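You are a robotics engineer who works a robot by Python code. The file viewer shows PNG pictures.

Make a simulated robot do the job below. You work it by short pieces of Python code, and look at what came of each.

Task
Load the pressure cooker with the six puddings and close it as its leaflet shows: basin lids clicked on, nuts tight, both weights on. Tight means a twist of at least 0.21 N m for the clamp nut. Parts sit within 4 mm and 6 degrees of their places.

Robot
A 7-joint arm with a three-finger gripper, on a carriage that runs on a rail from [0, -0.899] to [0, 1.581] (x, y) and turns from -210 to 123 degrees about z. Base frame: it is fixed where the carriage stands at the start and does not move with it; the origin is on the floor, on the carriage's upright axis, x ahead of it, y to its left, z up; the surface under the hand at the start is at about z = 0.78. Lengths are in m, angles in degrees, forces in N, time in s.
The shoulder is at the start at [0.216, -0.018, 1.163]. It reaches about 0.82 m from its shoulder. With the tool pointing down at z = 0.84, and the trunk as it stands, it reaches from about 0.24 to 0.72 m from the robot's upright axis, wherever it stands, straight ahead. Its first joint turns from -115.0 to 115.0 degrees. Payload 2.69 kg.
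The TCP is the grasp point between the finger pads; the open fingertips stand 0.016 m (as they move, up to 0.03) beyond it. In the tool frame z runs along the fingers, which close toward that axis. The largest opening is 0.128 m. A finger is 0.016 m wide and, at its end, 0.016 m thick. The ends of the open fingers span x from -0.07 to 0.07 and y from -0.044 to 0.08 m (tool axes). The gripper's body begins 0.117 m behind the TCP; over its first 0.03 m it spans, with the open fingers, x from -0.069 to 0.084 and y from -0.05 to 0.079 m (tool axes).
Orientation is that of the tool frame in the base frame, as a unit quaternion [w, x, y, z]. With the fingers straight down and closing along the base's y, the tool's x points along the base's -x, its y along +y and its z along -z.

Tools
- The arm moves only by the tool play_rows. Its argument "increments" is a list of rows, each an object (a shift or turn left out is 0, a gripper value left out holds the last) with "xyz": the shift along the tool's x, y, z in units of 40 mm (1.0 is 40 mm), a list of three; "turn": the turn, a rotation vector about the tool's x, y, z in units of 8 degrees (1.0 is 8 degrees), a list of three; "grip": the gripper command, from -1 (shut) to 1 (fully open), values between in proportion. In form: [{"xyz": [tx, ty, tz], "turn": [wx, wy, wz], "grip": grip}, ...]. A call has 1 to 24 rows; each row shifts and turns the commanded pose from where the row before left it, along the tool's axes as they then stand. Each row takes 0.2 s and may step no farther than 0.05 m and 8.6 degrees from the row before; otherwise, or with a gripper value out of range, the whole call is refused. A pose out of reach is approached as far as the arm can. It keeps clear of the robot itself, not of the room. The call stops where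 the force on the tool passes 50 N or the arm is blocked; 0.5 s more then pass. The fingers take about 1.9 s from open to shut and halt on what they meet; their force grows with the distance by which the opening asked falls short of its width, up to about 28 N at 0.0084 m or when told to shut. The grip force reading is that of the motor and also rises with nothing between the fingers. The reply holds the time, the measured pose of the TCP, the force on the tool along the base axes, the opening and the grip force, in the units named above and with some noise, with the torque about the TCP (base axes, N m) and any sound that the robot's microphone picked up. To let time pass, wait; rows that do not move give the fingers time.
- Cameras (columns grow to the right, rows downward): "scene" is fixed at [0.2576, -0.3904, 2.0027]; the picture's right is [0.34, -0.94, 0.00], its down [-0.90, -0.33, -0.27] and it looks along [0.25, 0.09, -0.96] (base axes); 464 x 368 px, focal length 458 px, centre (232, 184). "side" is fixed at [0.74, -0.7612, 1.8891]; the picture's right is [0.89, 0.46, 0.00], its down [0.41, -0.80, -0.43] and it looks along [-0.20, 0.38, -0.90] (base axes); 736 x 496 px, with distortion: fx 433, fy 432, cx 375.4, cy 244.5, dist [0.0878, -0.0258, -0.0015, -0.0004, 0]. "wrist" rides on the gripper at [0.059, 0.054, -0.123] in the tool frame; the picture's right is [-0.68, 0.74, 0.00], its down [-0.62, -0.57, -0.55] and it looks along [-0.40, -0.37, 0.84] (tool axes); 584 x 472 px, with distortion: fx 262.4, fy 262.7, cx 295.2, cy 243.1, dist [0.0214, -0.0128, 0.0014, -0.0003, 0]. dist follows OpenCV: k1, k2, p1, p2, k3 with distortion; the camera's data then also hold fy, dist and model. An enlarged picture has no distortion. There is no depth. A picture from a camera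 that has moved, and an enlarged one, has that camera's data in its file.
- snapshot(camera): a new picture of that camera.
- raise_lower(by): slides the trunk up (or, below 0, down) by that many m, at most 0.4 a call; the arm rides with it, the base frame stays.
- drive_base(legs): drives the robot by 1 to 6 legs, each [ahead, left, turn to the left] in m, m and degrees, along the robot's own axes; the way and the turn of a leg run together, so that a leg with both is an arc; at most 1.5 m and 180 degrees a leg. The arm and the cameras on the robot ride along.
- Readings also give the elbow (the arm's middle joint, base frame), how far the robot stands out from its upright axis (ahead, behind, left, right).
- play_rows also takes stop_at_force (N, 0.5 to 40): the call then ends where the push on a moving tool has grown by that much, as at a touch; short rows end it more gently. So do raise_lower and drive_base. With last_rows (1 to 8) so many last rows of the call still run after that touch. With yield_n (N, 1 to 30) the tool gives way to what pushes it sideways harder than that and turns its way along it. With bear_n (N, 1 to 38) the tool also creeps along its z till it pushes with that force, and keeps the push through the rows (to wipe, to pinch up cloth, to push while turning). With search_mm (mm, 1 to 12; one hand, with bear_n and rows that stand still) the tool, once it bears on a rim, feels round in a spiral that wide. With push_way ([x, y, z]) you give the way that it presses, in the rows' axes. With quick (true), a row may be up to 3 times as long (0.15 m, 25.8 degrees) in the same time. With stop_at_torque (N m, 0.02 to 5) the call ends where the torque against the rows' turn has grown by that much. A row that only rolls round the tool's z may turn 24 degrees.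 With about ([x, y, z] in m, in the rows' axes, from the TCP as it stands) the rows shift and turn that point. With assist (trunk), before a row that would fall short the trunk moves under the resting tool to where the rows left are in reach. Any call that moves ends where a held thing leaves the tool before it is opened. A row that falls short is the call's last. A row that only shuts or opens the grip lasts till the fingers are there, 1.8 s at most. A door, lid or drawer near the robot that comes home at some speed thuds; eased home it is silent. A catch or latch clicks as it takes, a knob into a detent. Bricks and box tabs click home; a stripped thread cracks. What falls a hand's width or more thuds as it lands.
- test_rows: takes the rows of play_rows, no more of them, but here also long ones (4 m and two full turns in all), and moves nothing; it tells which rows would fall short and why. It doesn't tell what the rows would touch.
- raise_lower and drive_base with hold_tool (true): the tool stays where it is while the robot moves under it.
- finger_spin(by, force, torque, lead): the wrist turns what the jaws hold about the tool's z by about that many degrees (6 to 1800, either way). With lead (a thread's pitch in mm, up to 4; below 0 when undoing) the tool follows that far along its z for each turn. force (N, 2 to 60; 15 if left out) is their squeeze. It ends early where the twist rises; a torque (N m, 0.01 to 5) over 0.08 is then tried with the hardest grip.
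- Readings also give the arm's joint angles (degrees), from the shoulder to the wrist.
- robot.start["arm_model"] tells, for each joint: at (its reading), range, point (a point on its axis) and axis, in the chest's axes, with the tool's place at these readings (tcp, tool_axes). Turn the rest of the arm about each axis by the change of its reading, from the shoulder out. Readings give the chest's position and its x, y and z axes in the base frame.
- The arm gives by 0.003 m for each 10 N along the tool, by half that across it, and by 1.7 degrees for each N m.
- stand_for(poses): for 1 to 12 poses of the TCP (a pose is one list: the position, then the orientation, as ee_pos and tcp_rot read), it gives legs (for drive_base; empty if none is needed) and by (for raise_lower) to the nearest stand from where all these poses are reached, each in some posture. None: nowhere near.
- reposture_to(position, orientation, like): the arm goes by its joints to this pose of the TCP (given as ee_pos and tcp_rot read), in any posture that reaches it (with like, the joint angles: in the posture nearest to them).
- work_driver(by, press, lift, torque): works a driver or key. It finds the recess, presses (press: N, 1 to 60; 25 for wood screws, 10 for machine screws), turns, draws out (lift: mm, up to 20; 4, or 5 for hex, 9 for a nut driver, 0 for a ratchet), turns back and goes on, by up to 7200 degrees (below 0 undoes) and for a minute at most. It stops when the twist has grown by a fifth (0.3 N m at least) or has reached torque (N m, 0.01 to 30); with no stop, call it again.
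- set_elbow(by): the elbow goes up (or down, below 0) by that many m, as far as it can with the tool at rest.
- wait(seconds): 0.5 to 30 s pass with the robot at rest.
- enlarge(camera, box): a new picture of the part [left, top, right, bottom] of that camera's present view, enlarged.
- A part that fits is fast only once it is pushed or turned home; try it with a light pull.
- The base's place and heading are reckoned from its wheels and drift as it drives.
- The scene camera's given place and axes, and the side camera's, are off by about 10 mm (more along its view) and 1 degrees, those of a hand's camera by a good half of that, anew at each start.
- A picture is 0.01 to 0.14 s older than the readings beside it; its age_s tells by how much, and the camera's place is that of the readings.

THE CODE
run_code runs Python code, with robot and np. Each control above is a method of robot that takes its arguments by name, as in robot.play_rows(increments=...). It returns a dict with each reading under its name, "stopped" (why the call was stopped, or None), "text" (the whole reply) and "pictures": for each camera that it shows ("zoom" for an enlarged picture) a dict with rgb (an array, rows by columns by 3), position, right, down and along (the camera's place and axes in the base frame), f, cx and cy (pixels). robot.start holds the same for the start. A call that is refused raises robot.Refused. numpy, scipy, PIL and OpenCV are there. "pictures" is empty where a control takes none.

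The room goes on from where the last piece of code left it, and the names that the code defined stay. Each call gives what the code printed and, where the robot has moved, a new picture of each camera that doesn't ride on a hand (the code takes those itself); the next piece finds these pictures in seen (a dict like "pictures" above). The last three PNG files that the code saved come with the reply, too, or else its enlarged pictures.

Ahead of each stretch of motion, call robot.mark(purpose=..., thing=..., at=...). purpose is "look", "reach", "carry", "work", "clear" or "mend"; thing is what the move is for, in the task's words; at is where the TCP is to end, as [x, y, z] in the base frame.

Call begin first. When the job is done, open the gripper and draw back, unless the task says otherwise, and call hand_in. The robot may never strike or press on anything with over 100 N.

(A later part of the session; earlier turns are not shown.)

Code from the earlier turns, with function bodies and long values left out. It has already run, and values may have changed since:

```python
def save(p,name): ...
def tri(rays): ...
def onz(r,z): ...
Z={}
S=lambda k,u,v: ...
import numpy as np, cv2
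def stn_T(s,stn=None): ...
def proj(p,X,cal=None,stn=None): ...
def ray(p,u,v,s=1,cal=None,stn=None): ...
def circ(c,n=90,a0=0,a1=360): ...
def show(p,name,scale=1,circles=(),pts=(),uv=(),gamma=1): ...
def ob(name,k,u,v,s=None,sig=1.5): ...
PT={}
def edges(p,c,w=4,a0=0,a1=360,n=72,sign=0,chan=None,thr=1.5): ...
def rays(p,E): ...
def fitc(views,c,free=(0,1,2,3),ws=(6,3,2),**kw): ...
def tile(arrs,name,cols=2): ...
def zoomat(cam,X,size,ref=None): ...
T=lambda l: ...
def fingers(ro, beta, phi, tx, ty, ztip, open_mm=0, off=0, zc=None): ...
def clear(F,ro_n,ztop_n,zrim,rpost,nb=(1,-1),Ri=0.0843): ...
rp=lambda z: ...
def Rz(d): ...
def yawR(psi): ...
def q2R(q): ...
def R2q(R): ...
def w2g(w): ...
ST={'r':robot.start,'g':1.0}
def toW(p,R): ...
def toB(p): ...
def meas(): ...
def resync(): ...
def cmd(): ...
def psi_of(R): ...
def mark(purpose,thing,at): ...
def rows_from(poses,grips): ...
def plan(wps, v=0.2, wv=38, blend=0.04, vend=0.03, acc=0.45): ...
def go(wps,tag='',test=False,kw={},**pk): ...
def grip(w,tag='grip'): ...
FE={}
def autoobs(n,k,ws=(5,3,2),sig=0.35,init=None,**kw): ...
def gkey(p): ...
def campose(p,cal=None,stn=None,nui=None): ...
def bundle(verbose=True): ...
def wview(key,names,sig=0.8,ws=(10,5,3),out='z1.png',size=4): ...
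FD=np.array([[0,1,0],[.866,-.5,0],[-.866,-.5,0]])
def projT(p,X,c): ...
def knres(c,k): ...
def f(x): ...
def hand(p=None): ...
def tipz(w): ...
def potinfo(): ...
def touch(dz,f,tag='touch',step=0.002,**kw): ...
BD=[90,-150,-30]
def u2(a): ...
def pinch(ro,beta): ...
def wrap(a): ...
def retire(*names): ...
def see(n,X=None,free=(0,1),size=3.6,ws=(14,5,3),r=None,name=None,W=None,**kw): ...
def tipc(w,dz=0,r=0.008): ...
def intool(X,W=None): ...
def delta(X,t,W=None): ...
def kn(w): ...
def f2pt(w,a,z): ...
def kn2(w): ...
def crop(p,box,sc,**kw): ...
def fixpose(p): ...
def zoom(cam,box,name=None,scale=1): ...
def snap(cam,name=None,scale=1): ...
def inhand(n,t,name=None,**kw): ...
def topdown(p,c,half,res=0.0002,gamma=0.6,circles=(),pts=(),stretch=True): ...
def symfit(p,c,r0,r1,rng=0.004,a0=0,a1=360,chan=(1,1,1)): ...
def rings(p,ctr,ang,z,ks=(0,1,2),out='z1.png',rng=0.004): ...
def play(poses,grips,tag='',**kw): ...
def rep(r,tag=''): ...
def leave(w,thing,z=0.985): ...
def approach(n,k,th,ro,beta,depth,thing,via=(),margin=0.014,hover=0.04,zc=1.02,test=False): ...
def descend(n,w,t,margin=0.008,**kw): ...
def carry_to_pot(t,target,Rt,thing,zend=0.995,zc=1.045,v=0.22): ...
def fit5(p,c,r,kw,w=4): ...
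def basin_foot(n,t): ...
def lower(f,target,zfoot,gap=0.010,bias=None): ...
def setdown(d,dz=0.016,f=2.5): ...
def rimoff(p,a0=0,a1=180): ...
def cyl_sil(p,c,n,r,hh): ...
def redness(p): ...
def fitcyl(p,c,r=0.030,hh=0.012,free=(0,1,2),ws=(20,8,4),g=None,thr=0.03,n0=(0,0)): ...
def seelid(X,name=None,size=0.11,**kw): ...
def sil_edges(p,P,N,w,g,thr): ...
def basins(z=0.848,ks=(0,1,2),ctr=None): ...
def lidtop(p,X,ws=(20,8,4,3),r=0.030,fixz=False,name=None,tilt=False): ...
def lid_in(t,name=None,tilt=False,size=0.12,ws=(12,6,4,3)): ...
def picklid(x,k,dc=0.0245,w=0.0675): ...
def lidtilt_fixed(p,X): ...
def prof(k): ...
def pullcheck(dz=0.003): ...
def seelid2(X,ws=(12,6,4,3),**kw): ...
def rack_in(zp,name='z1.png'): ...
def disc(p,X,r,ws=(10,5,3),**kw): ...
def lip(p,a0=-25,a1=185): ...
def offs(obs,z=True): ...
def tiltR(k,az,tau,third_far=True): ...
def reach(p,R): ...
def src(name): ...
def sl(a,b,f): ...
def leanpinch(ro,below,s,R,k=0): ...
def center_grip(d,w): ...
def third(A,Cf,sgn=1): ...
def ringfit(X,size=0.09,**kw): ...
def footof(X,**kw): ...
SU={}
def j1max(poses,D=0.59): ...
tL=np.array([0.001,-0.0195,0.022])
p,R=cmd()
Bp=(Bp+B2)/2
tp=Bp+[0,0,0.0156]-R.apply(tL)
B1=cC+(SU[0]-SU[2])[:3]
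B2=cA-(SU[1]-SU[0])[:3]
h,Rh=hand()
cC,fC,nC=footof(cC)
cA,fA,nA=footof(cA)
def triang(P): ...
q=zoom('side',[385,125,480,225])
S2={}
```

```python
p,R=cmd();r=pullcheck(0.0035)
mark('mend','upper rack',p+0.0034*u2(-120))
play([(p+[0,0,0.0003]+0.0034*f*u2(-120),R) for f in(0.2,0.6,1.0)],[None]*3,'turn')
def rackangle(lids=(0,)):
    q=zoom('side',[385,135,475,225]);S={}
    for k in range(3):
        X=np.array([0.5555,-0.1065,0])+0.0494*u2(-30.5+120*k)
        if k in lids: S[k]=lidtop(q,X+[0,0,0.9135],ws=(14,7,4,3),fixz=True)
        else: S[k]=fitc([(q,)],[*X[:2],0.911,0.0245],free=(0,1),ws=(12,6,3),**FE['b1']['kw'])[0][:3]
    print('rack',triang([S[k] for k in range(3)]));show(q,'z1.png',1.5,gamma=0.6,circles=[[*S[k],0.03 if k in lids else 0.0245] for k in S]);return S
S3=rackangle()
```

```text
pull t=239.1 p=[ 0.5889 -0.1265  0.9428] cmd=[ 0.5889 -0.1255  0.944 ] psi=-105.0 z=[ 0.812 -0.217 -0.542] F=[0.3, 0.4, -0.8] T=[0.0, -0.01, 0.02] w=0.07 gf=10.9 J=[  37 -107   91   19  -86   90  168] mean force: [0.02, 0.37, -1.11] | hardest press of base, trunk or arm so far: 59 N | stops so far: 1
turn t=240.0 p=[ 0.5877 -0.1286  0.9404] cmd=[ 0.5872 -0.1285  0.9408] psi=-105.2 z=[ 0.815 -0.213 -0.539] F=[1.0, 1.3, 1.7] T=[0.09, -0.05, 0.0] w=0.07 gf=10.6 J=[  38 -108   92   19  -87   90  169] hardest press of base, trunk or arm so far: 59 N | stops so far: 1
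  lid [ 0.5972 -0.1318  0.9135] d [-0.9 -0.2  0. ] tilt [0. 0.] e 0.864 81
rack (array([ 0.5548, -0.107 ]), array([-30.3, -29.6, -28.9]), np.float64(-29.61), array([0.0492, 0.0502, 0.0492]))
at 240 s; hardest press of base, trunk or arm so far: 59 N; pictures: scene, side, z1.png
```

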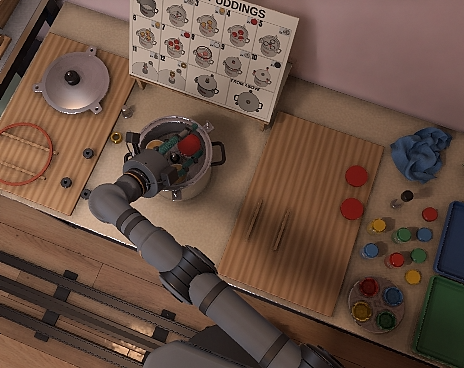

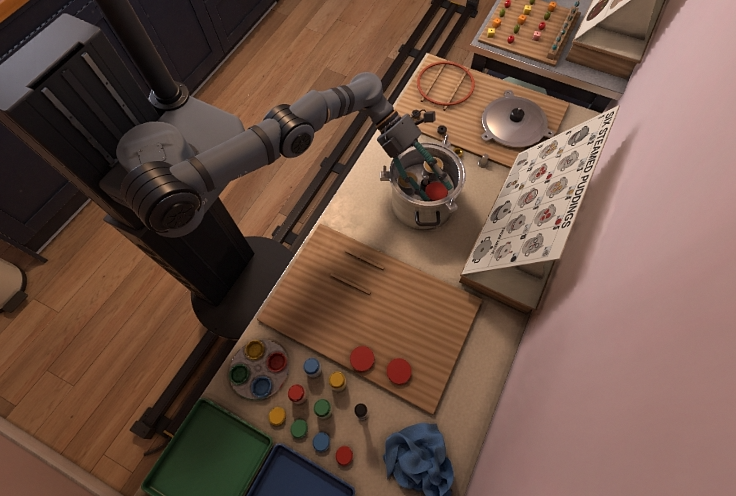

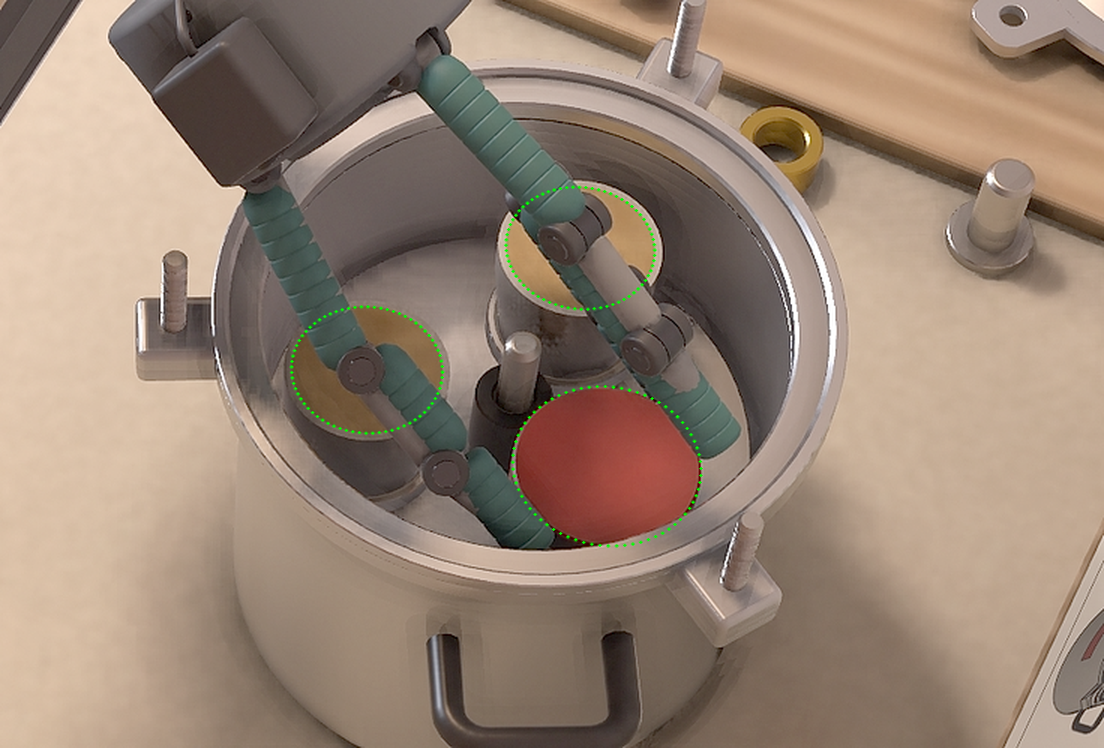

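```python
p,R=cmd();play([(p+0.0018*f*u2(-121),R) for f in(0.5,1.0)],[None]*2,'turn')
p,R=cmd();mark('clear','basin lid',[*p[:2],1.0]);grip(0.076)
go([dict(p=[*p[:2],0.99])],v=0.14,vend=0.12)
S3=rackangle()
x=seelid2(np.array([0.5945,-0.131,0.9125]),tilt=True,name='z2.png');cC,fC,nC=footof(cC);cA,fA,nA=footof(cA)
```

```text
turn t=240.7 p=[ 0.5864 -0.1297  0.9398] cmd=[ 0.5863 -0.13    0.9408] psi=-105.2 z=[ 0.815 -0.213 -0.539] F=[2.2, 0.8, 3.5] T=[0.04, -0.15, -0.04] w=0.07 gf=10.8 J=[  38 -109   92   19  -87   90  169] hardest press of base, trunk or arm so far: 59 N | stops so far: 1
grip t=241.5 p=[ 0.586  -0.1301  0.9391] cmd=[ 0.5863 -0.13    0.9408] psi=-104.8 z=[ 0.81  -0.219 -0.544] F=[0.3, -0.1, 0.0] T=[-0.02, 0.0, 0.02] w=0.0759 gf=0.1 J=[  38 -108   92   19  -86   90  169] mean force: [0.5, 0.19, 1.3] | hardest press of base, trunk or arm so far: 59 N | stops so far: 1
 t=242.6 p=[ 0.5854 -0.1308  0.9863] cmd=[ 0.5863 -0.13    0.99  ] psi=-104.7 z=[ 0.809 -0.217 -0.546] F=[-0.2, -0.8, -0.1] T=[-0.02, 0.02, 0.01] w=0.0759 gf=0.1 J=[  41 -111   85   21  -86   92  164] hardest press of base, trunk or arm so far: 59 N | stops so far: 1
  lid [ 0.5953 -0.1337  0.9135] d [-2.7 -2.1  0. ] tilt [0. 0.] e 0.331 120
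rack (array([ 0.5545, -0.1066]), array([-33.6, -33.3, -32.5]), np.float64(-33.11), array([0.049 , 0.0499, 0.0492]))
  lid [ 0.5945 -0.1303  0.9147] d [0.  0.7 2.2] tilt [-0.5 -1.4] e 0.059 86
 see b3 [ 0.5105 -0.1256  0.9106  0.0245] d [-1.7  4.9 -0.1] e 0.02 64
   fit5 [ 0.5105 -0.1256  0.9107] tilt deg [-0.  -0.1] e 0.015
 see b3 [ 0.5543 -0.0541  0.9142  0.0245] d [2.  0.1 4. ] e 0.09 12
   fit5 [ 0.5542 -0.0542  0.9231] tilt deg [ -1.7 -17.1] e 0.06
at 243 s; hardest press of base, trunk or arm so far: 59 N; pictures: scene, side, z1.png, z2.png
```

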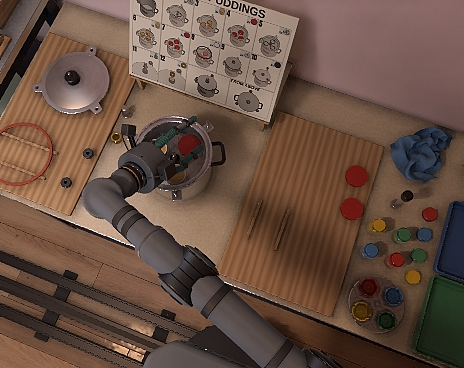

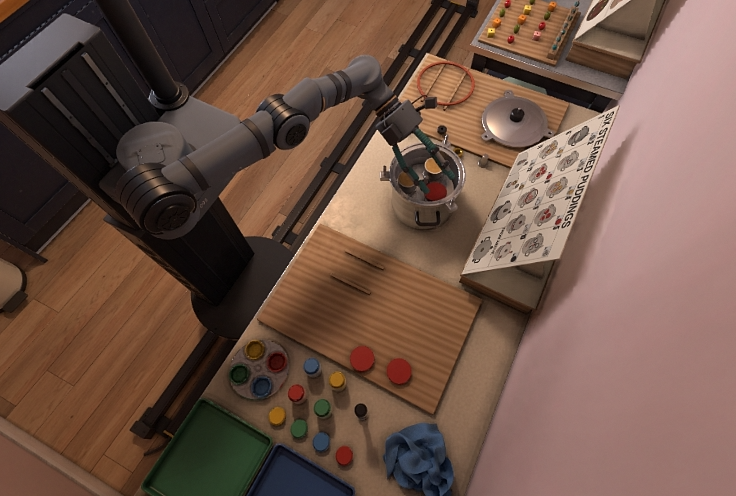

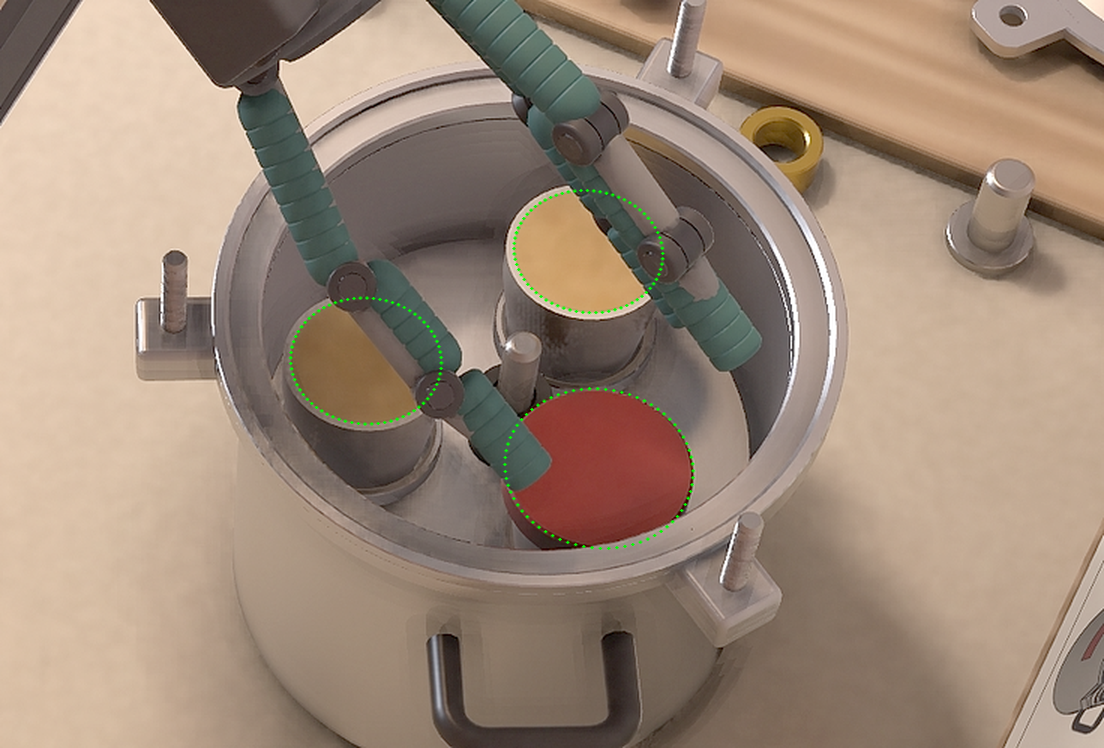

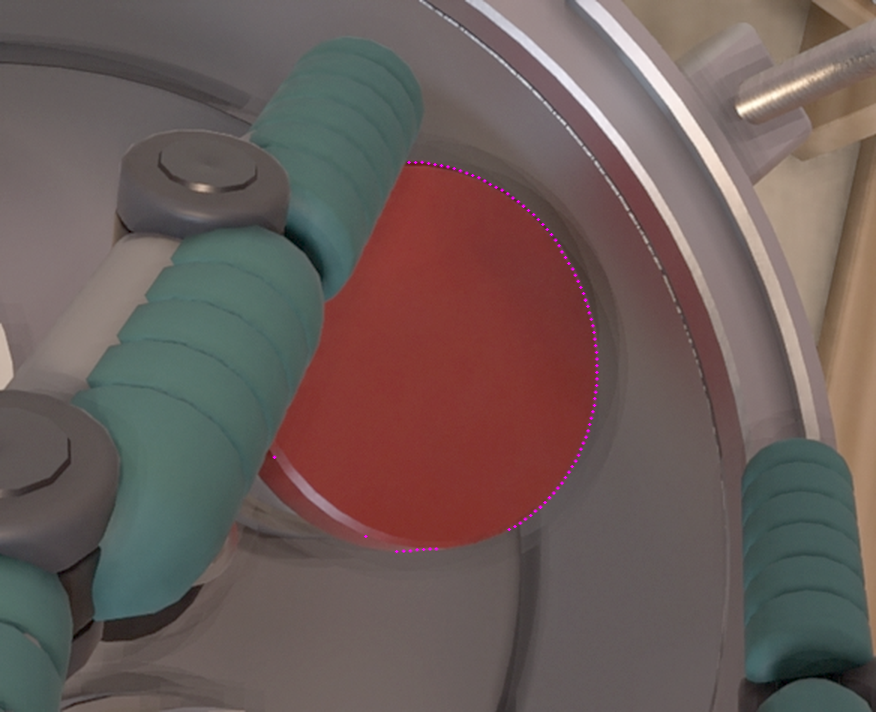

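```python
p,R=cmd();Rp=yawR(-48);t=-0.0245*FD[0]+[0,0,0.0145];g=PT['l3']*[1,1,0]+[0,0,0.805]-Rp.apply(t)
wps=[dict(p=[*p[:2],1.035],b=0.025),dict(p=[0.655,-0.25,1.035],w=0.085,b=0.06,R=sl(R,Rp,0.6)),dict(p=g+[0.015,0.09,0.13],R=Rp,b=0.08),dict(p=g+[0,0,0.07],b=0.03),dict(p=g+[0,0,0.04])]
print(j1max(plan(wps,v=0.2)[0]));go(wps,v=0.2,test=True)
```

```text
[65. 66. 71. 77. 80. 81. 81. 79. 79. 82. 85. 87. 87. 87. 86. 89. 93. 95.
 96. 96.]
20 rows; every row is in reach
at 243 s; hardest press of base, trunk or arm so far: 59 N; pictures: scene, side
```

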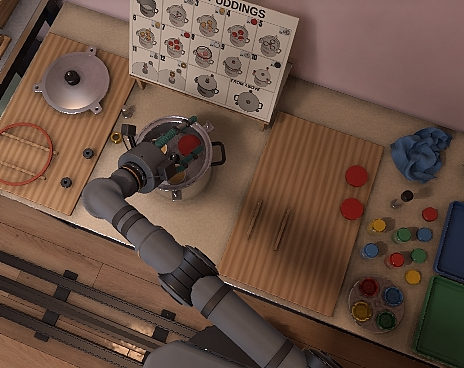

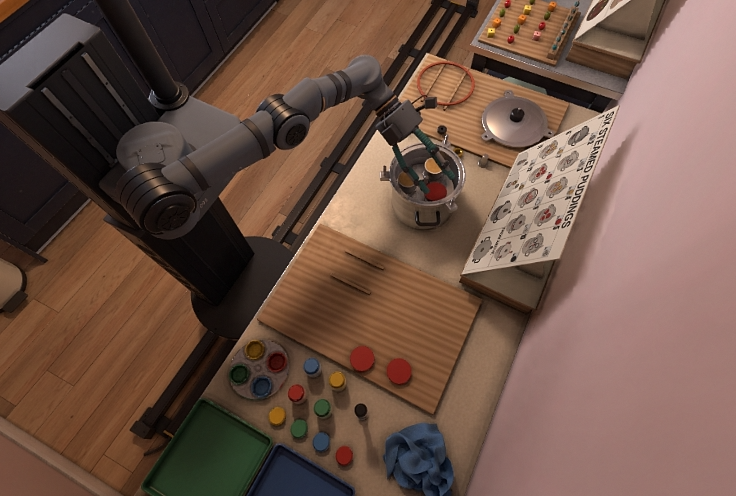

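```python
mark('reach','basin lid',g)
poses,grips=plan(wps,v=0.2)
r=play(poses[:10],grips[:10])
J=r['joint angles'];print(J)
if J[0]<50 and J[3]>35:
    r=play(poses[10:],grips[10:])
    x=seelid2(PT['l3']*[1,1,0]+[0,0,0.805],ws=(16,8,4,3),name='z1.png')
```

```text
t=245.0 p=[ 0.6527 -0.301   1.0165] cmd=[ 0.6536 -0.2984  1.0174] psi=-63.5 z=[ 0.328  0.03  -0.944] F=[0.3, -0.4, -0.7] T=[-0.06, -0.01, 0.02] w=0.085 gf=0.1 J=[ 58 -92  61  40 -31  73  82] hardest press of base, trunk or arm so far: 59 N | stops so far: 1
[57.9, -92.0, 60.9, 40.4, -30.8, 73.2, 81.9]
at 245 s; hardest press of base, trunk or arm so far: 59 N; pictures: scene, side
```

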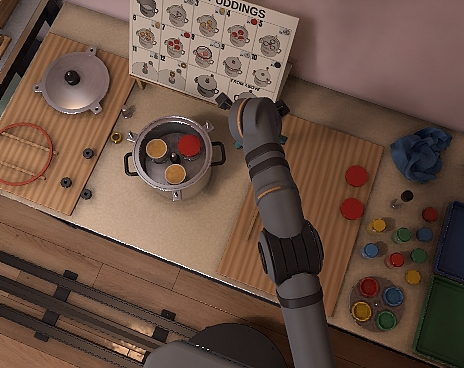

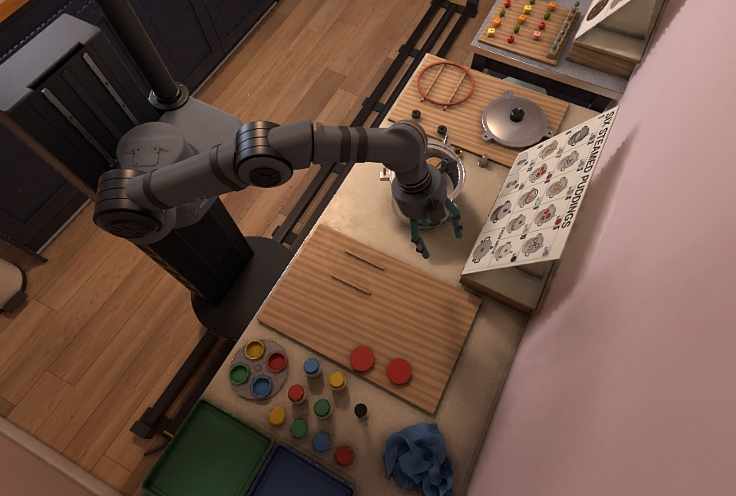

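```python
r=play(poses[10:],grips[10:])
x=seelid2(PT['l3']*[1,1,0]+[0,0,0.805],ws=(16,8,4,3),name='z1.png')
print(delta(x,t))
x2=seelid2(PT['l2']*[1,1,0]+[0,0,0.805],ws=(16,8,4,3),name='z2.png')
```

```text
t=247.4 p=[ 0.6345 -0.5764  0.8572] cmd=[ 0.6338 -0.5762  0.8595] psi=-47.8 z=[ 0.008 -0.001 -1.   ] F=[-0.2, 0.7, 0.1] T=[0.02, -0.01, 0.0] w=0.085 gf=0.1 J=[ 64 -67  74  47 -19  69  32] hardest press of base, trunk or arm so far: 59 N | stops so far: 1
  lid [ 0.6125 -0.5893  0.8076] d [-3.1  3.3  2.6] tilt [0. 0.] e 0.083 148
[-0.00308304  0.00327587 -0.03742443]
  lid [ 0.7062 -0.5748  0.8072] d [-3.6  2.5  2.2] tilt [0. 0.] e 0.051 77
at 247 s; hardest press of base, trunk or arm so far: 59 N; pictures: scene, side, z1.png, z2.png
```

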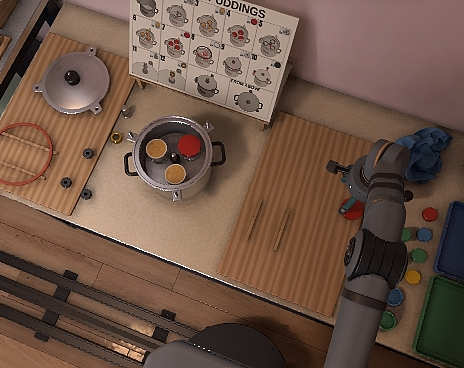

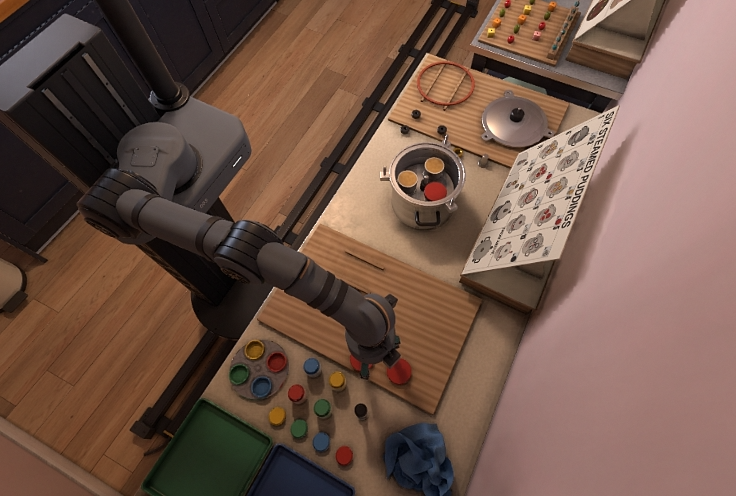

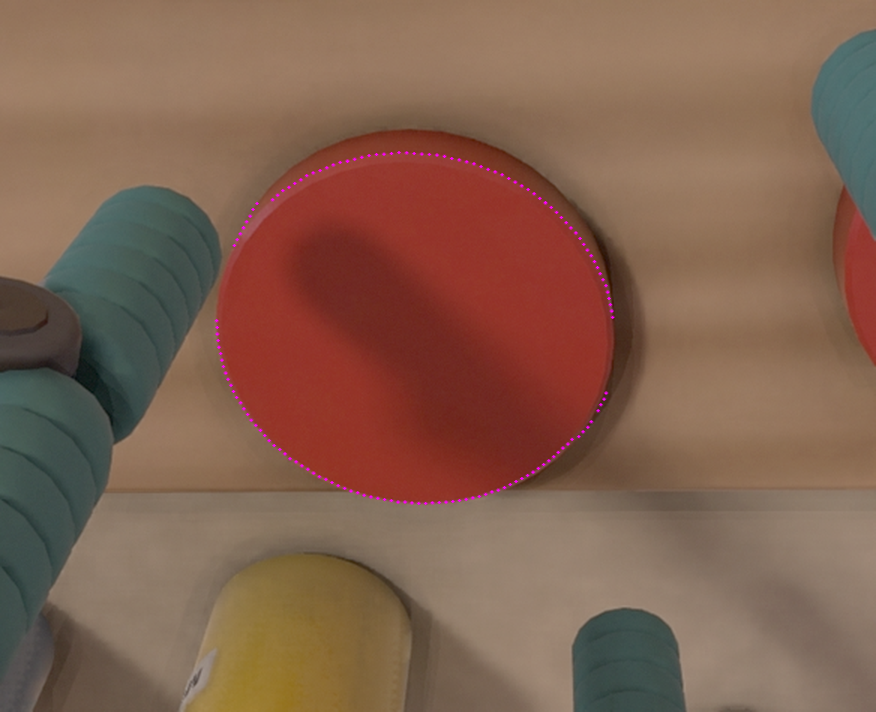

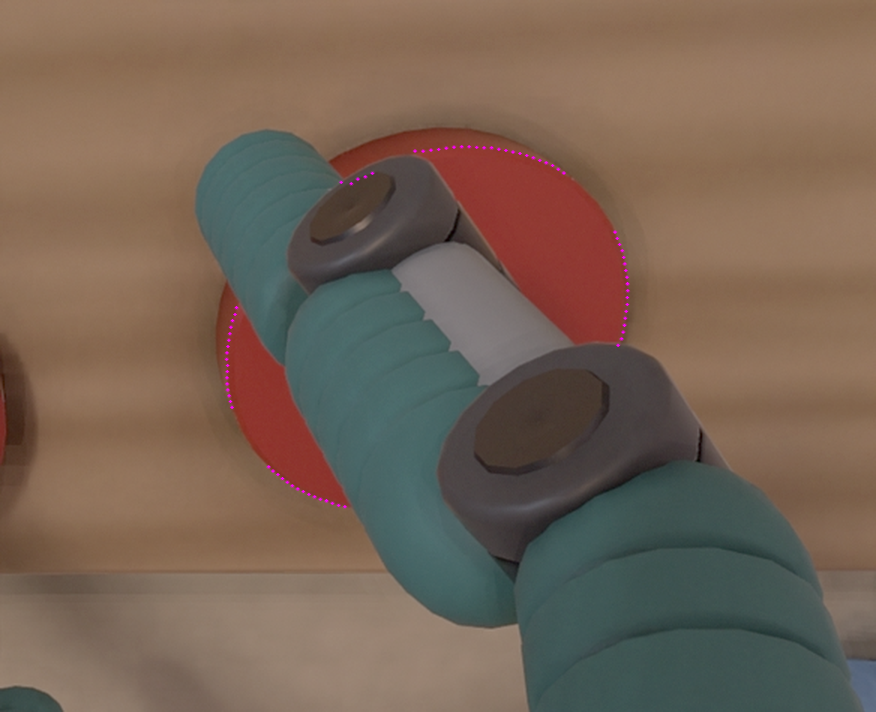

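```python
PT['l2']=x2.copy();t1=picklid(x,0,dc=0.0245);retire('l3')
assert ST['r']['gripper_force']>3
Rt=yawR(wrap(-33-120+180-BD[0]));Cw=np.array([0.5105,-0.127,0.911])
carry_to_pot(t1,Cw,Rt,'basin lid',zend=0.985,zc=1.025,v=0.2)
t2,x=lid_in(t1,tilt=True)
Z['w53']=snap('wrist');show(Z['w53'],'z1.png',2,circles=[[*Cw,0.0245]],gamma=0.6)
cC,fC,nC=footof(Cw);cA,fA,nA=footof(Cw+(S3[1]-S3[2]))
```

```text
t=248.2 p=[ 0.6316 -0.5735  0.8269] cmd=[ 0.6307 -0.5729  0.8271] psi=-47.8 z=[ 0.008 -0.001 -1.   ] F=[0.5, 1.0, -0.5] T=[0.0, 0.0, -0.01] w=0.0788 gf=0.0 J=[ 64 -67  78  46 -18  65  33] hardest press of base, trunk or arm so far: 59 N | stops so far: 1
  lid [ 0.6122 -0.5889  0.8063] d [-0.3  0.4 -1.3] tilt [0. 0.] e 0.074 142
   in tool [ 0.0005 -0.0244  0.0208] dc 0.0244
touch t=249.8 p=[ 0.6311 -0.5734  0.8198] cmd=[ 0.6304 -0.5725  0.82  ] psi=-47.8 z=[ 0.008 -0.001 -1.   ] F=[0.4, -0.9, 0.6] T=[0.02, 0.01, 0.03] w=0.0788 gf=0.0 J=[ 64 -67  79  46 -18  64  33] hardest press of base, trunk or arm so far: 59 N | stops so far: 1 | stopped in row 5: the force on the tool changed by as much as was asked; the commanded pose now lies on the row's line, as far along as the tool got
grip t=250.4 p=[ 0.6315 -0.5731  0.8216] cmd=[ 0.6304 -0.5725  0.82  ] psi=-47.8 z=[ 0.002 -0.001 -1.   ] F=[-1.4, -0.2, 1.0] T=[0.04, 0.13, 0.01] w=0.0695 gf=7.3 J=[ 64 -66  78  46 -18  65  33] mean force: [-0.4, 0.0, 1.4] | hardest press of base, trunk or arm so far: 59 N | stops so far: 1
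  lid [ 0.6125 -0.5871  0.8043] d [ 0.3  1.8 -1.1] tilt [ 0.4 -0.1] e 0.061 110
   in tool [ 0.0011 -0.0231  0.0156] dc 0.0231
 t=254.7 p=[ 0.5302 -0.119   0.9838] cmd=[ 0.5316 -0.1175  0.985 ] psi=-63.2 z=[ 0.005 -0.003 -1.   ] F=[0.1, 0.0, 0.0] T=[0.01, -0.05, 0.0] w=0.0695 gf=7.1 J=[ 21 -72  65  36 -29  95  86] hardest press of base, trunk or arm so far: 59 N | stops so far: 1
  lid [ 0.5108 -0.1264  0.9705] d [0.3 0.6 1.2] tilt [-0.  -0.6] e 0.086 92
   in tool [ 0.0015 -0.0225  0.0145] dc 0.0226
 see b3 [ 0.5104 -0.1264  0.9112  0.0245] d [-0.1  0.6  0.2] e 0.02 37
   fit5 [ 0.5104 -0.1264  0.9112] tilt deg [ 0.5 -0.2] e 0.014
 see b3 [ 0.557  -0.0538  0.9111  0.0245] d [-0.   0.6  0.1] e 0.01 72
   fit5 [ 0.557  -0.0538  0.9112] tilt deg [ 0.6 -0.3] e 0.01
at 255 s; hardest press of base, trunk or arm so far: 59 N; pictures: scene, side, z2.png, z1.png
```

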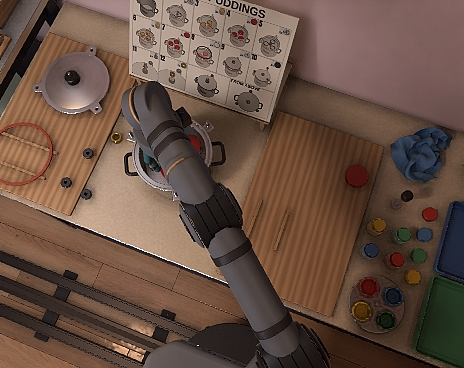

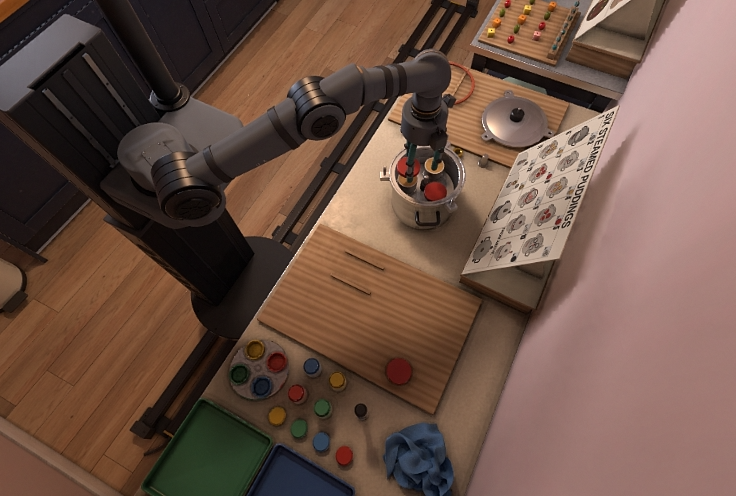

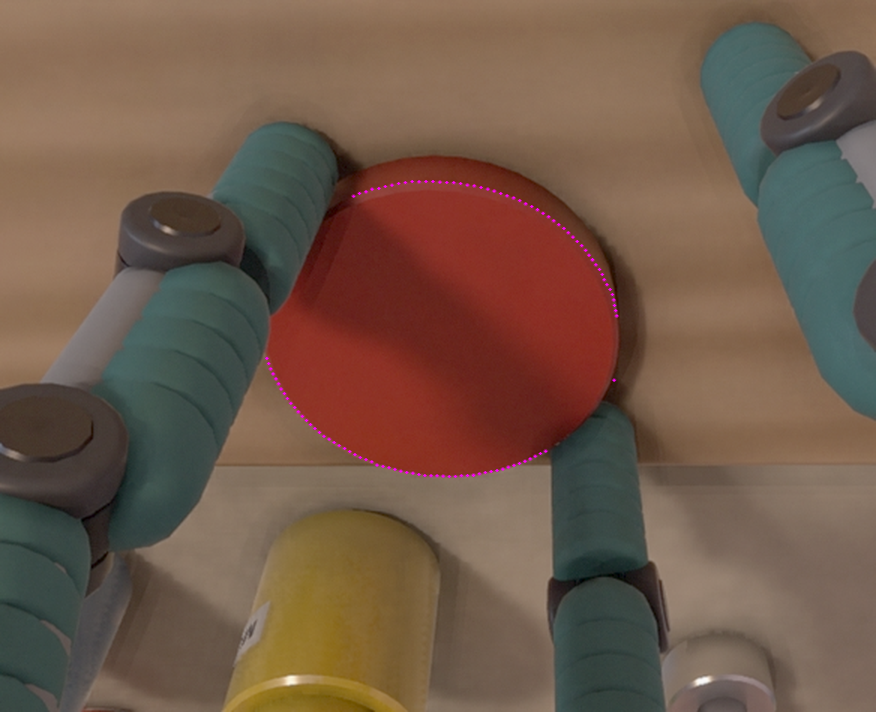

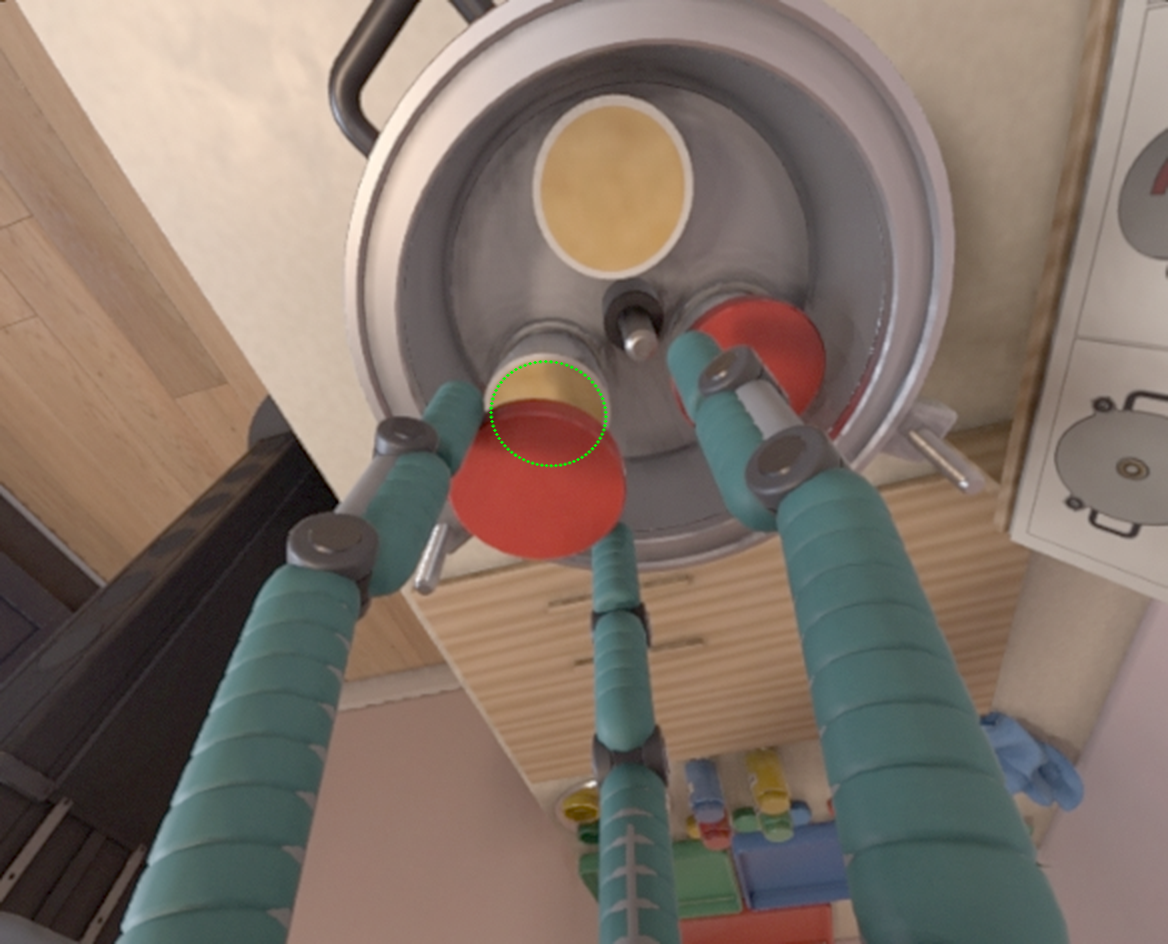

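```python
tL=np.array([0.0012,-0.023,0.0153]);p,R=cmd();CA=cC-cA
post=onz(ray(Z['w53'],640,343,2),0.9225);tp=cC+[0,0,0.0156]-R.apply(tL);f3=tp+R.apply(0.0428*FD[0]);print('post',post.round(4),'third finger',np.linalg.norm((f3-post)[:2]).round(4))
go([dict(p=[*tp[:2],p[2]-0.018],b=0.005),dict(p=tp)],v=0.1)
t2,x=lid_in(tL,'z2.png');h,Rh=hand();xl=h+Rh.apply(tL);print('lid by tL',xl.round(4))
cA,fA,nA=footof(cA);print('C',(cA+CA).round(4))
Z['d53']=zoom('side',[385,135,475,225]);show(Z['d53'],'z1.png',1.5,gamma=0.6)
xs=lidtop(Z['d53'],np.array([*S3[2][:2],0.911+xl[2]-cA[2]]),ws=(12,6,4,3),fixz=True)
```

```text
post [ 0.5551 -0.102   0.9225] third finger 0.0152
 t=255.7 p=[ 0.53   -0.1189  0.9409] cmd=[ 0.5315 -0.117   0.9421] psi=-63.2 z=[ 0.005 -0.003 -1.   ] F=[-0.4, 0.2, -0.4] T=[-0.02, -0.02, 0.0] w=0.0695 gf=7.1 J=[ 23 -74  70  35 -27  89  88] hardest press of base, trunk or arm so far: 59 N | stops so far: 1
  lid [ 0.5106 -0.1258  0.928 ] d [0.2 0.6 1.2] tilt [0. 0.] e 0.089 104
   in tool [ 0.0017 -0.0226  0.0141] dc 0.0226
lid by tL [ 0.5104 -0.1264  0.9268]
 see b3 [ 0.557  -0.0531  0.9107  0.0245] d [ 0.   0.7 -0.5] e 0.01 72
   fit5 [ 0.5571 -0.0531  0.9107] tilt deg [ 0.6 -0.3] e 0.011
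C [ 0.5105 -0.1257  0.9107]
  lid [ 0.5103 -0.131   0.927 ] d [-0.5 -1.6  0. ] tilt [0. 0.] e 0.13 115
at 256 s; hardest press of base, trunk or arm so far: 59 N; pictures: scene, side, z2.png, z1.png
```

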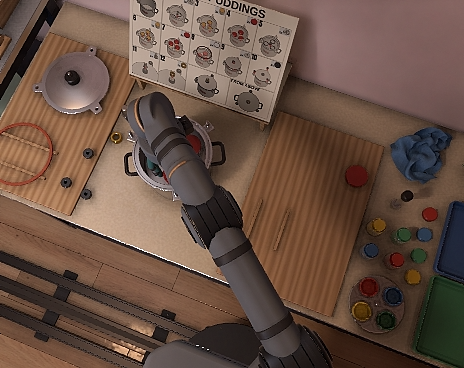

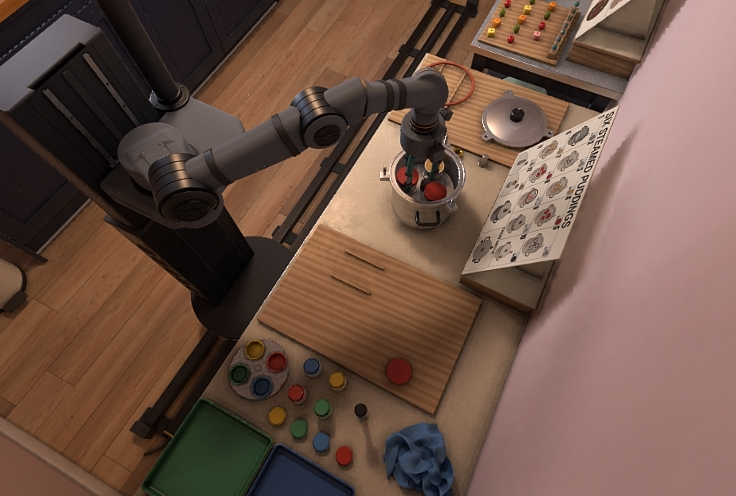

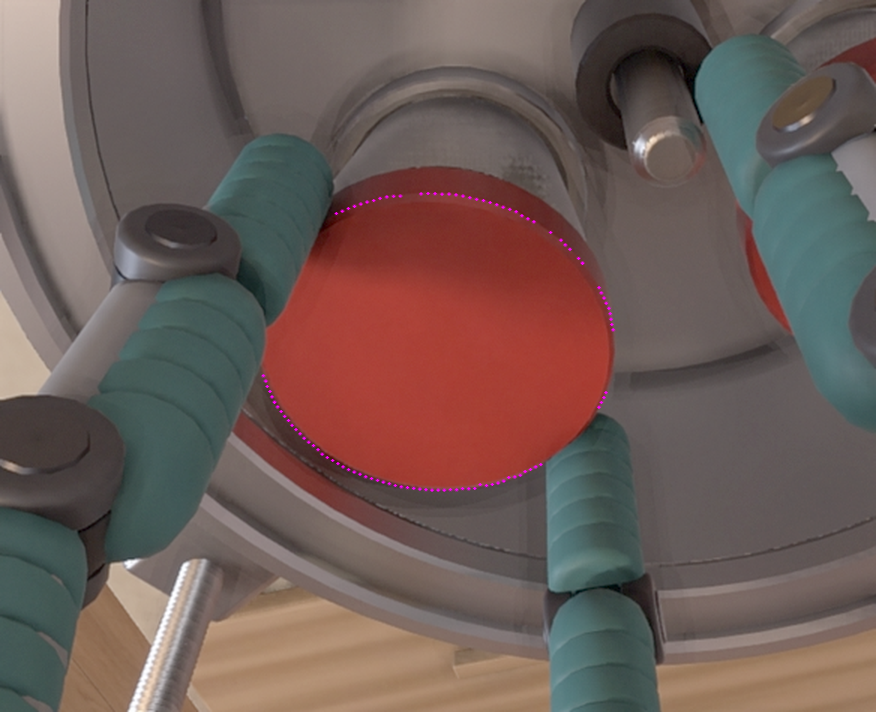

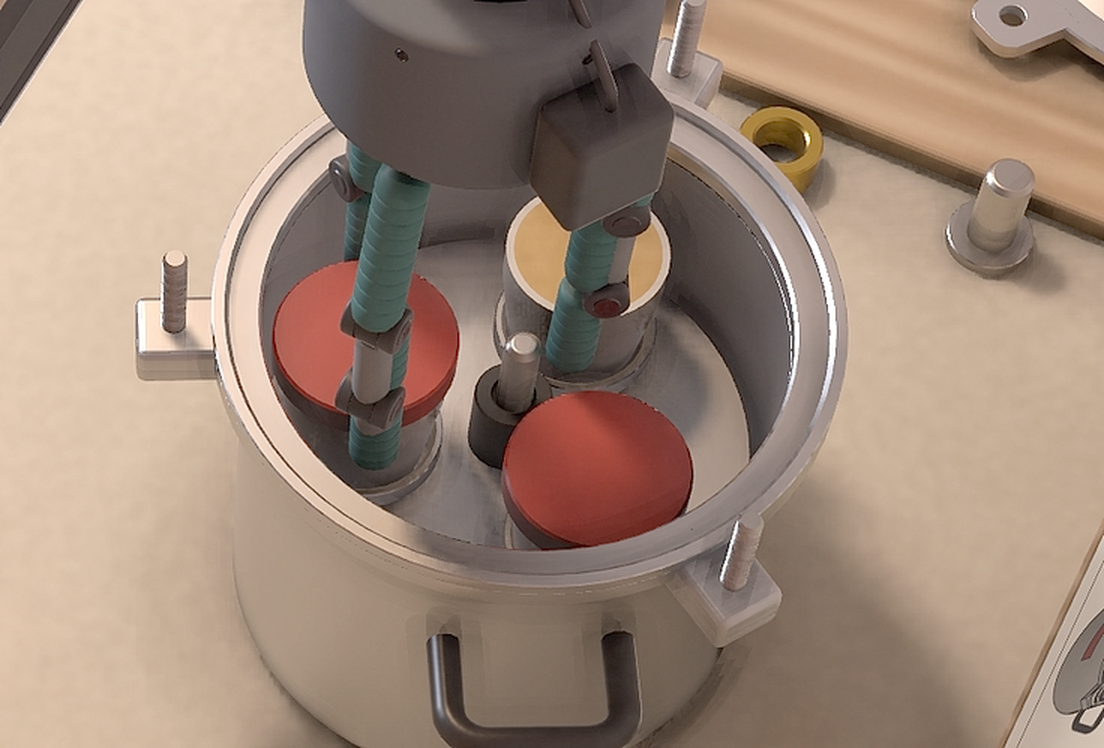

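```python
r=setdown([0.0002,0.0008],dz=0.0201,f=5)
h,Rh=hand();print('lid by tL',(h+Rh.apply(tL)).round(4));t2,x=lid_in(tL,tilt=True);cA,fA,nA=footof(cA)
if 'snap' in r['text']:
    p,R=cmd();r=pullcheck(0.0035)
Z['d54']=zoom('side',[385,135,475,225]);show(Z['d54'],'z1.png',1.5,gamma=0.6)
```

```text
touch t=257.9 p=[ 0.532  -0.117   0.9275] cmd=[ 0.5317 -0.1162  0.9287] psi=-63.1 z=[ 0.01  -0.004 -1.   ] F=[-1.0, 0.3, 1.4] T=[-0.02, 0.03, 0.03] w=0.0695 gf=7.4 J=[ 22 -74  71  35 -26  88  89] heard: snap | hardest press of base, trunk or arm so far: 59 N | stops so far: 1 | stopped in row 9: the force on the tool changed by as much as was asked; the commanded pose now lies on the row's line, as far along as the tool got
lid by tL [ 0.5106 -0.1256  0.9134]
  lid [ 0.5105 -0.1259  0.9129] d [-0.1 -0.4 -0.5] tilt [0.8 0.4] e 0.073 114
   in tool [ 0.0009 -0.0233  0.0158] dc 0.0233
 see b3 [ 0.5565 -0.054   0.9097  0.0245] d [-0.5 -0.9 -1. ] e 0.01 72
   fit5 [ 0.5565 -0.054   0.9098] tilt deg [ 0.3 -0.2] e 0.012
pull t=258.7 p=[ 0.5328 -0.1174  0.9304] cmd=[ 0.5317 -0.1162  0.9322] psi=-63.1 z=[ 0.007 -0.004 -1.   ] F=[0.5, -0.3, -1.8] T=[0.01, -0.02, 0.01] w=0.0695 gf=6.4 J=[ 23 -74  71  35 -26  88  89] mean force: [-0.34, -0.18, -1.12] | hardest press of base, trunk or arm so far: 59 N | stops so far: 1
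at 259 s; hardest press of base, trunk or arm so far: 59 N; pictures: scene, side, z1.png
```

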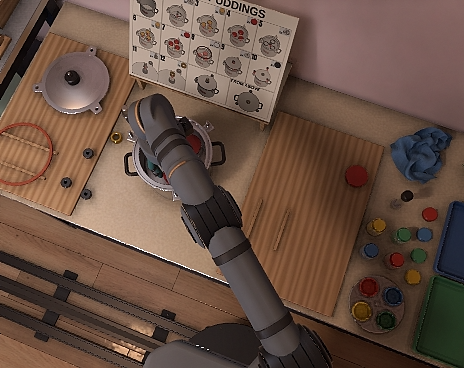

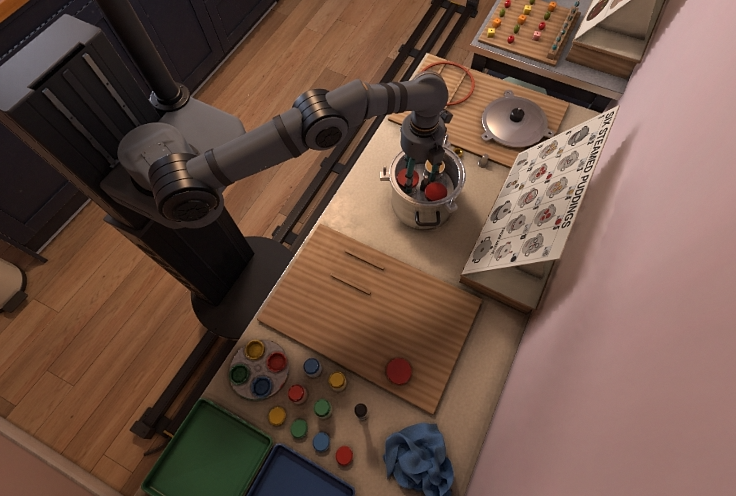

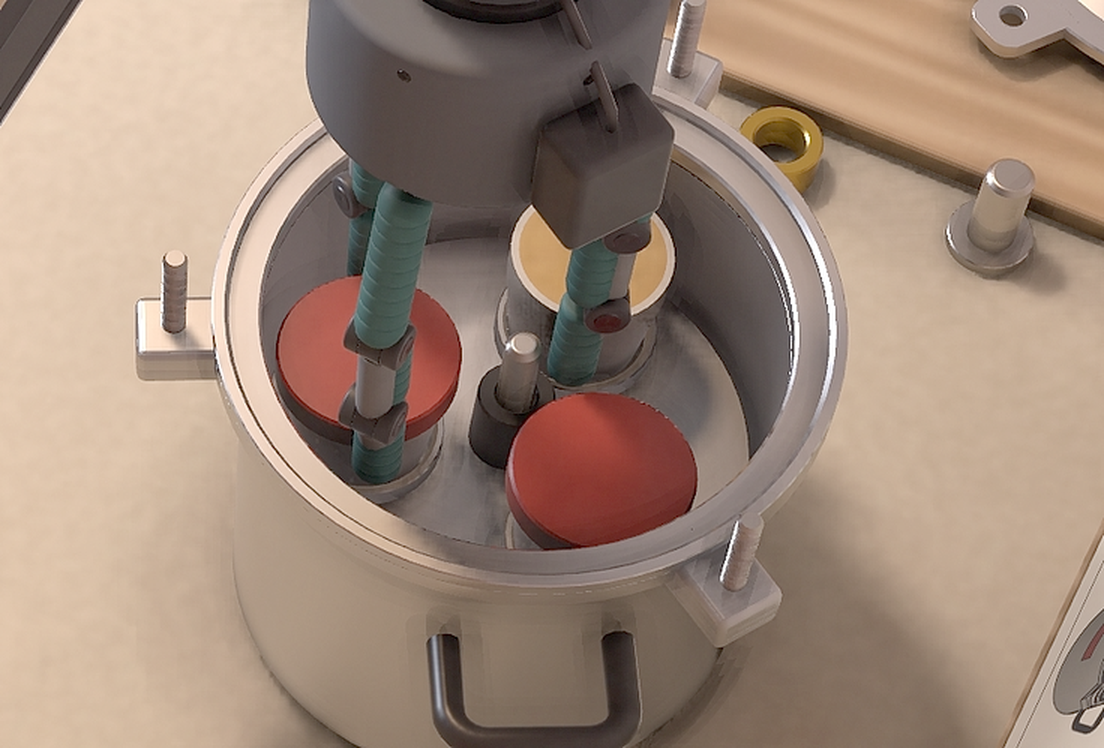

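```python
p,R=cmd();play([(p+[0,0,-0.003],R)],[None])
leave(0.076,'basin lid',z=1.02)
cA,fA,nA=footof(cA);xC=seelid2(np.array([0.5106,-0.1256,0.913]),tilt=True)
p,R=cmd();Rp=yawR(-66);t=-0.026*FD[2]+[0,0,0.0145];g=PT['l2']-Rp.apply(t);u=(g-p)*[1,1,0];u/=np.linalg.norm(u)
wps=[dict(p=[*p[:2],1.03],b=0.025),dict(p=np.array([*p[:2],1.025])+u*0.17,w=0.085,b=0.08),dict(p=g+[0,0.02,0.10],R=Rp,b=0.05),dict(p=g+[0,0,0.04])]
print(j1max(plan(wps,v=0.2)[0]));go(wps+[dict(p=g)],v=0.2,test=True)
mark('reach','basin lid',g);go(wps,v=0.2)
x=seelid2(PT['l2'],ws=(16,8,4,3),name='z2.png');print(delta(x,t))
S4=rackangle(lids=(0,2))
```

```text
t=259.2 p=[ 0.531  -0.1172  0.9274] cmd=[ 0.5317 -0.1162  0.9292] psi=-63.1 z=[ 0.007 -0.004 -1.   ] F=[0.2, -0.6, 0.5] T=[0.01, 0.06, 0.02] w=0.0695 gf=6.9 J=[ 23 -74  71  35 -26  88  89] hardest press of base, trunk or arm so far: 59 N | stops so far: 1
grip t=259.8 p=[ 0.5309 -0.1172  0.9275] cmd=[ 0.5317 -0.1162  0.9292] psi=-63.2 z=[ 0.006 -0.001 -1.   ] F=[0.5, 0.9, -0.4] T=[-0.03, -0.01, -0.01] w=0.0756 gf=0.1 J=[ 23 -74  71  35 -26  88  89] mean force: [-0.08, 0.06, 0.3] | hardest press of base, trunk or arm so far: 59 N | stops so far: 1
 t=260.9 p=[ 0.5301 -0.1165  0.9841] cmd=[ 0.5317 -0.1162  0.985 ] psi=-63.2 z=[ 0.006 -0.001 -1.   ] F=[-0.4, -0.6, 0.2] T=[0.0, 0.0, -0.01] w=0.0756 gf=0.0 J=[ 20 -71  64  37 -29  94  86] hardest press of base, trunk or arm so far: 59 N | stops so far: 1
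 see b3 [ 0.5575 -0.0541  0.9091  0.0245] d [ 1.  -0.1 -0.7] e 0.01 72
   fit5 [ 0.5576 -0.0541  0.9091] tilt deg [ 0.7 -0. ] e 0.011
  lid [ 0.5117 -0.1258  0.9133] d [ 1.1 -0.2  0.3] tilt [0.7 0.2] e 0.056 150
[49. 52. 59. 65. 70. 74. 77. 80. 81. 81. 80. 79. 77. 74. 71. 70. 70. 70.]
19 rows; every row is in reach
 t=264.9 p=[ 0.7051 -0.6023  0.8614] cmd=[ 0.7035 -0.6006  0.8617] psi=-66.1 z=[ 0.004  0.002 -1.   ] F=[-0.2, 0.2, -0.1] T=[-0.05, 0.02, 0.03] w=0.0841 gf=0.0 J=[ 36 -31  80  31 -23  81  37] hardest press of base, trunk or arm so far: 59 N | stops so far: 1
  lid [ 0.7066 -0.5731  0.8059] d [ 0.3  1.7 -1.2] tilt [0. 0.] e 0.063 150
[ 0.00031174  0.00172606 -0.04121428]
  lid [ 0.5947 -0.1332  0.9135] d [-3.4 -1.6  0. ] tilt [0. 0.] e 0.368 149
  lid [ 0.5111 -0.1283  0.9135] d [-1.4  2.5  0. ] tilt [0. 0.] e 0.158 150
rack (array([ 0.5544, -0.1061]), array([-33.9, -33.6, -32.9]), np.float64(-33.46), array([0.0485, 0.0494, 0.0487]))
at 265 s; hardest press of base, trunk or arm so far: 59 N; pictures: scene, side, z2.png, z1.png
```

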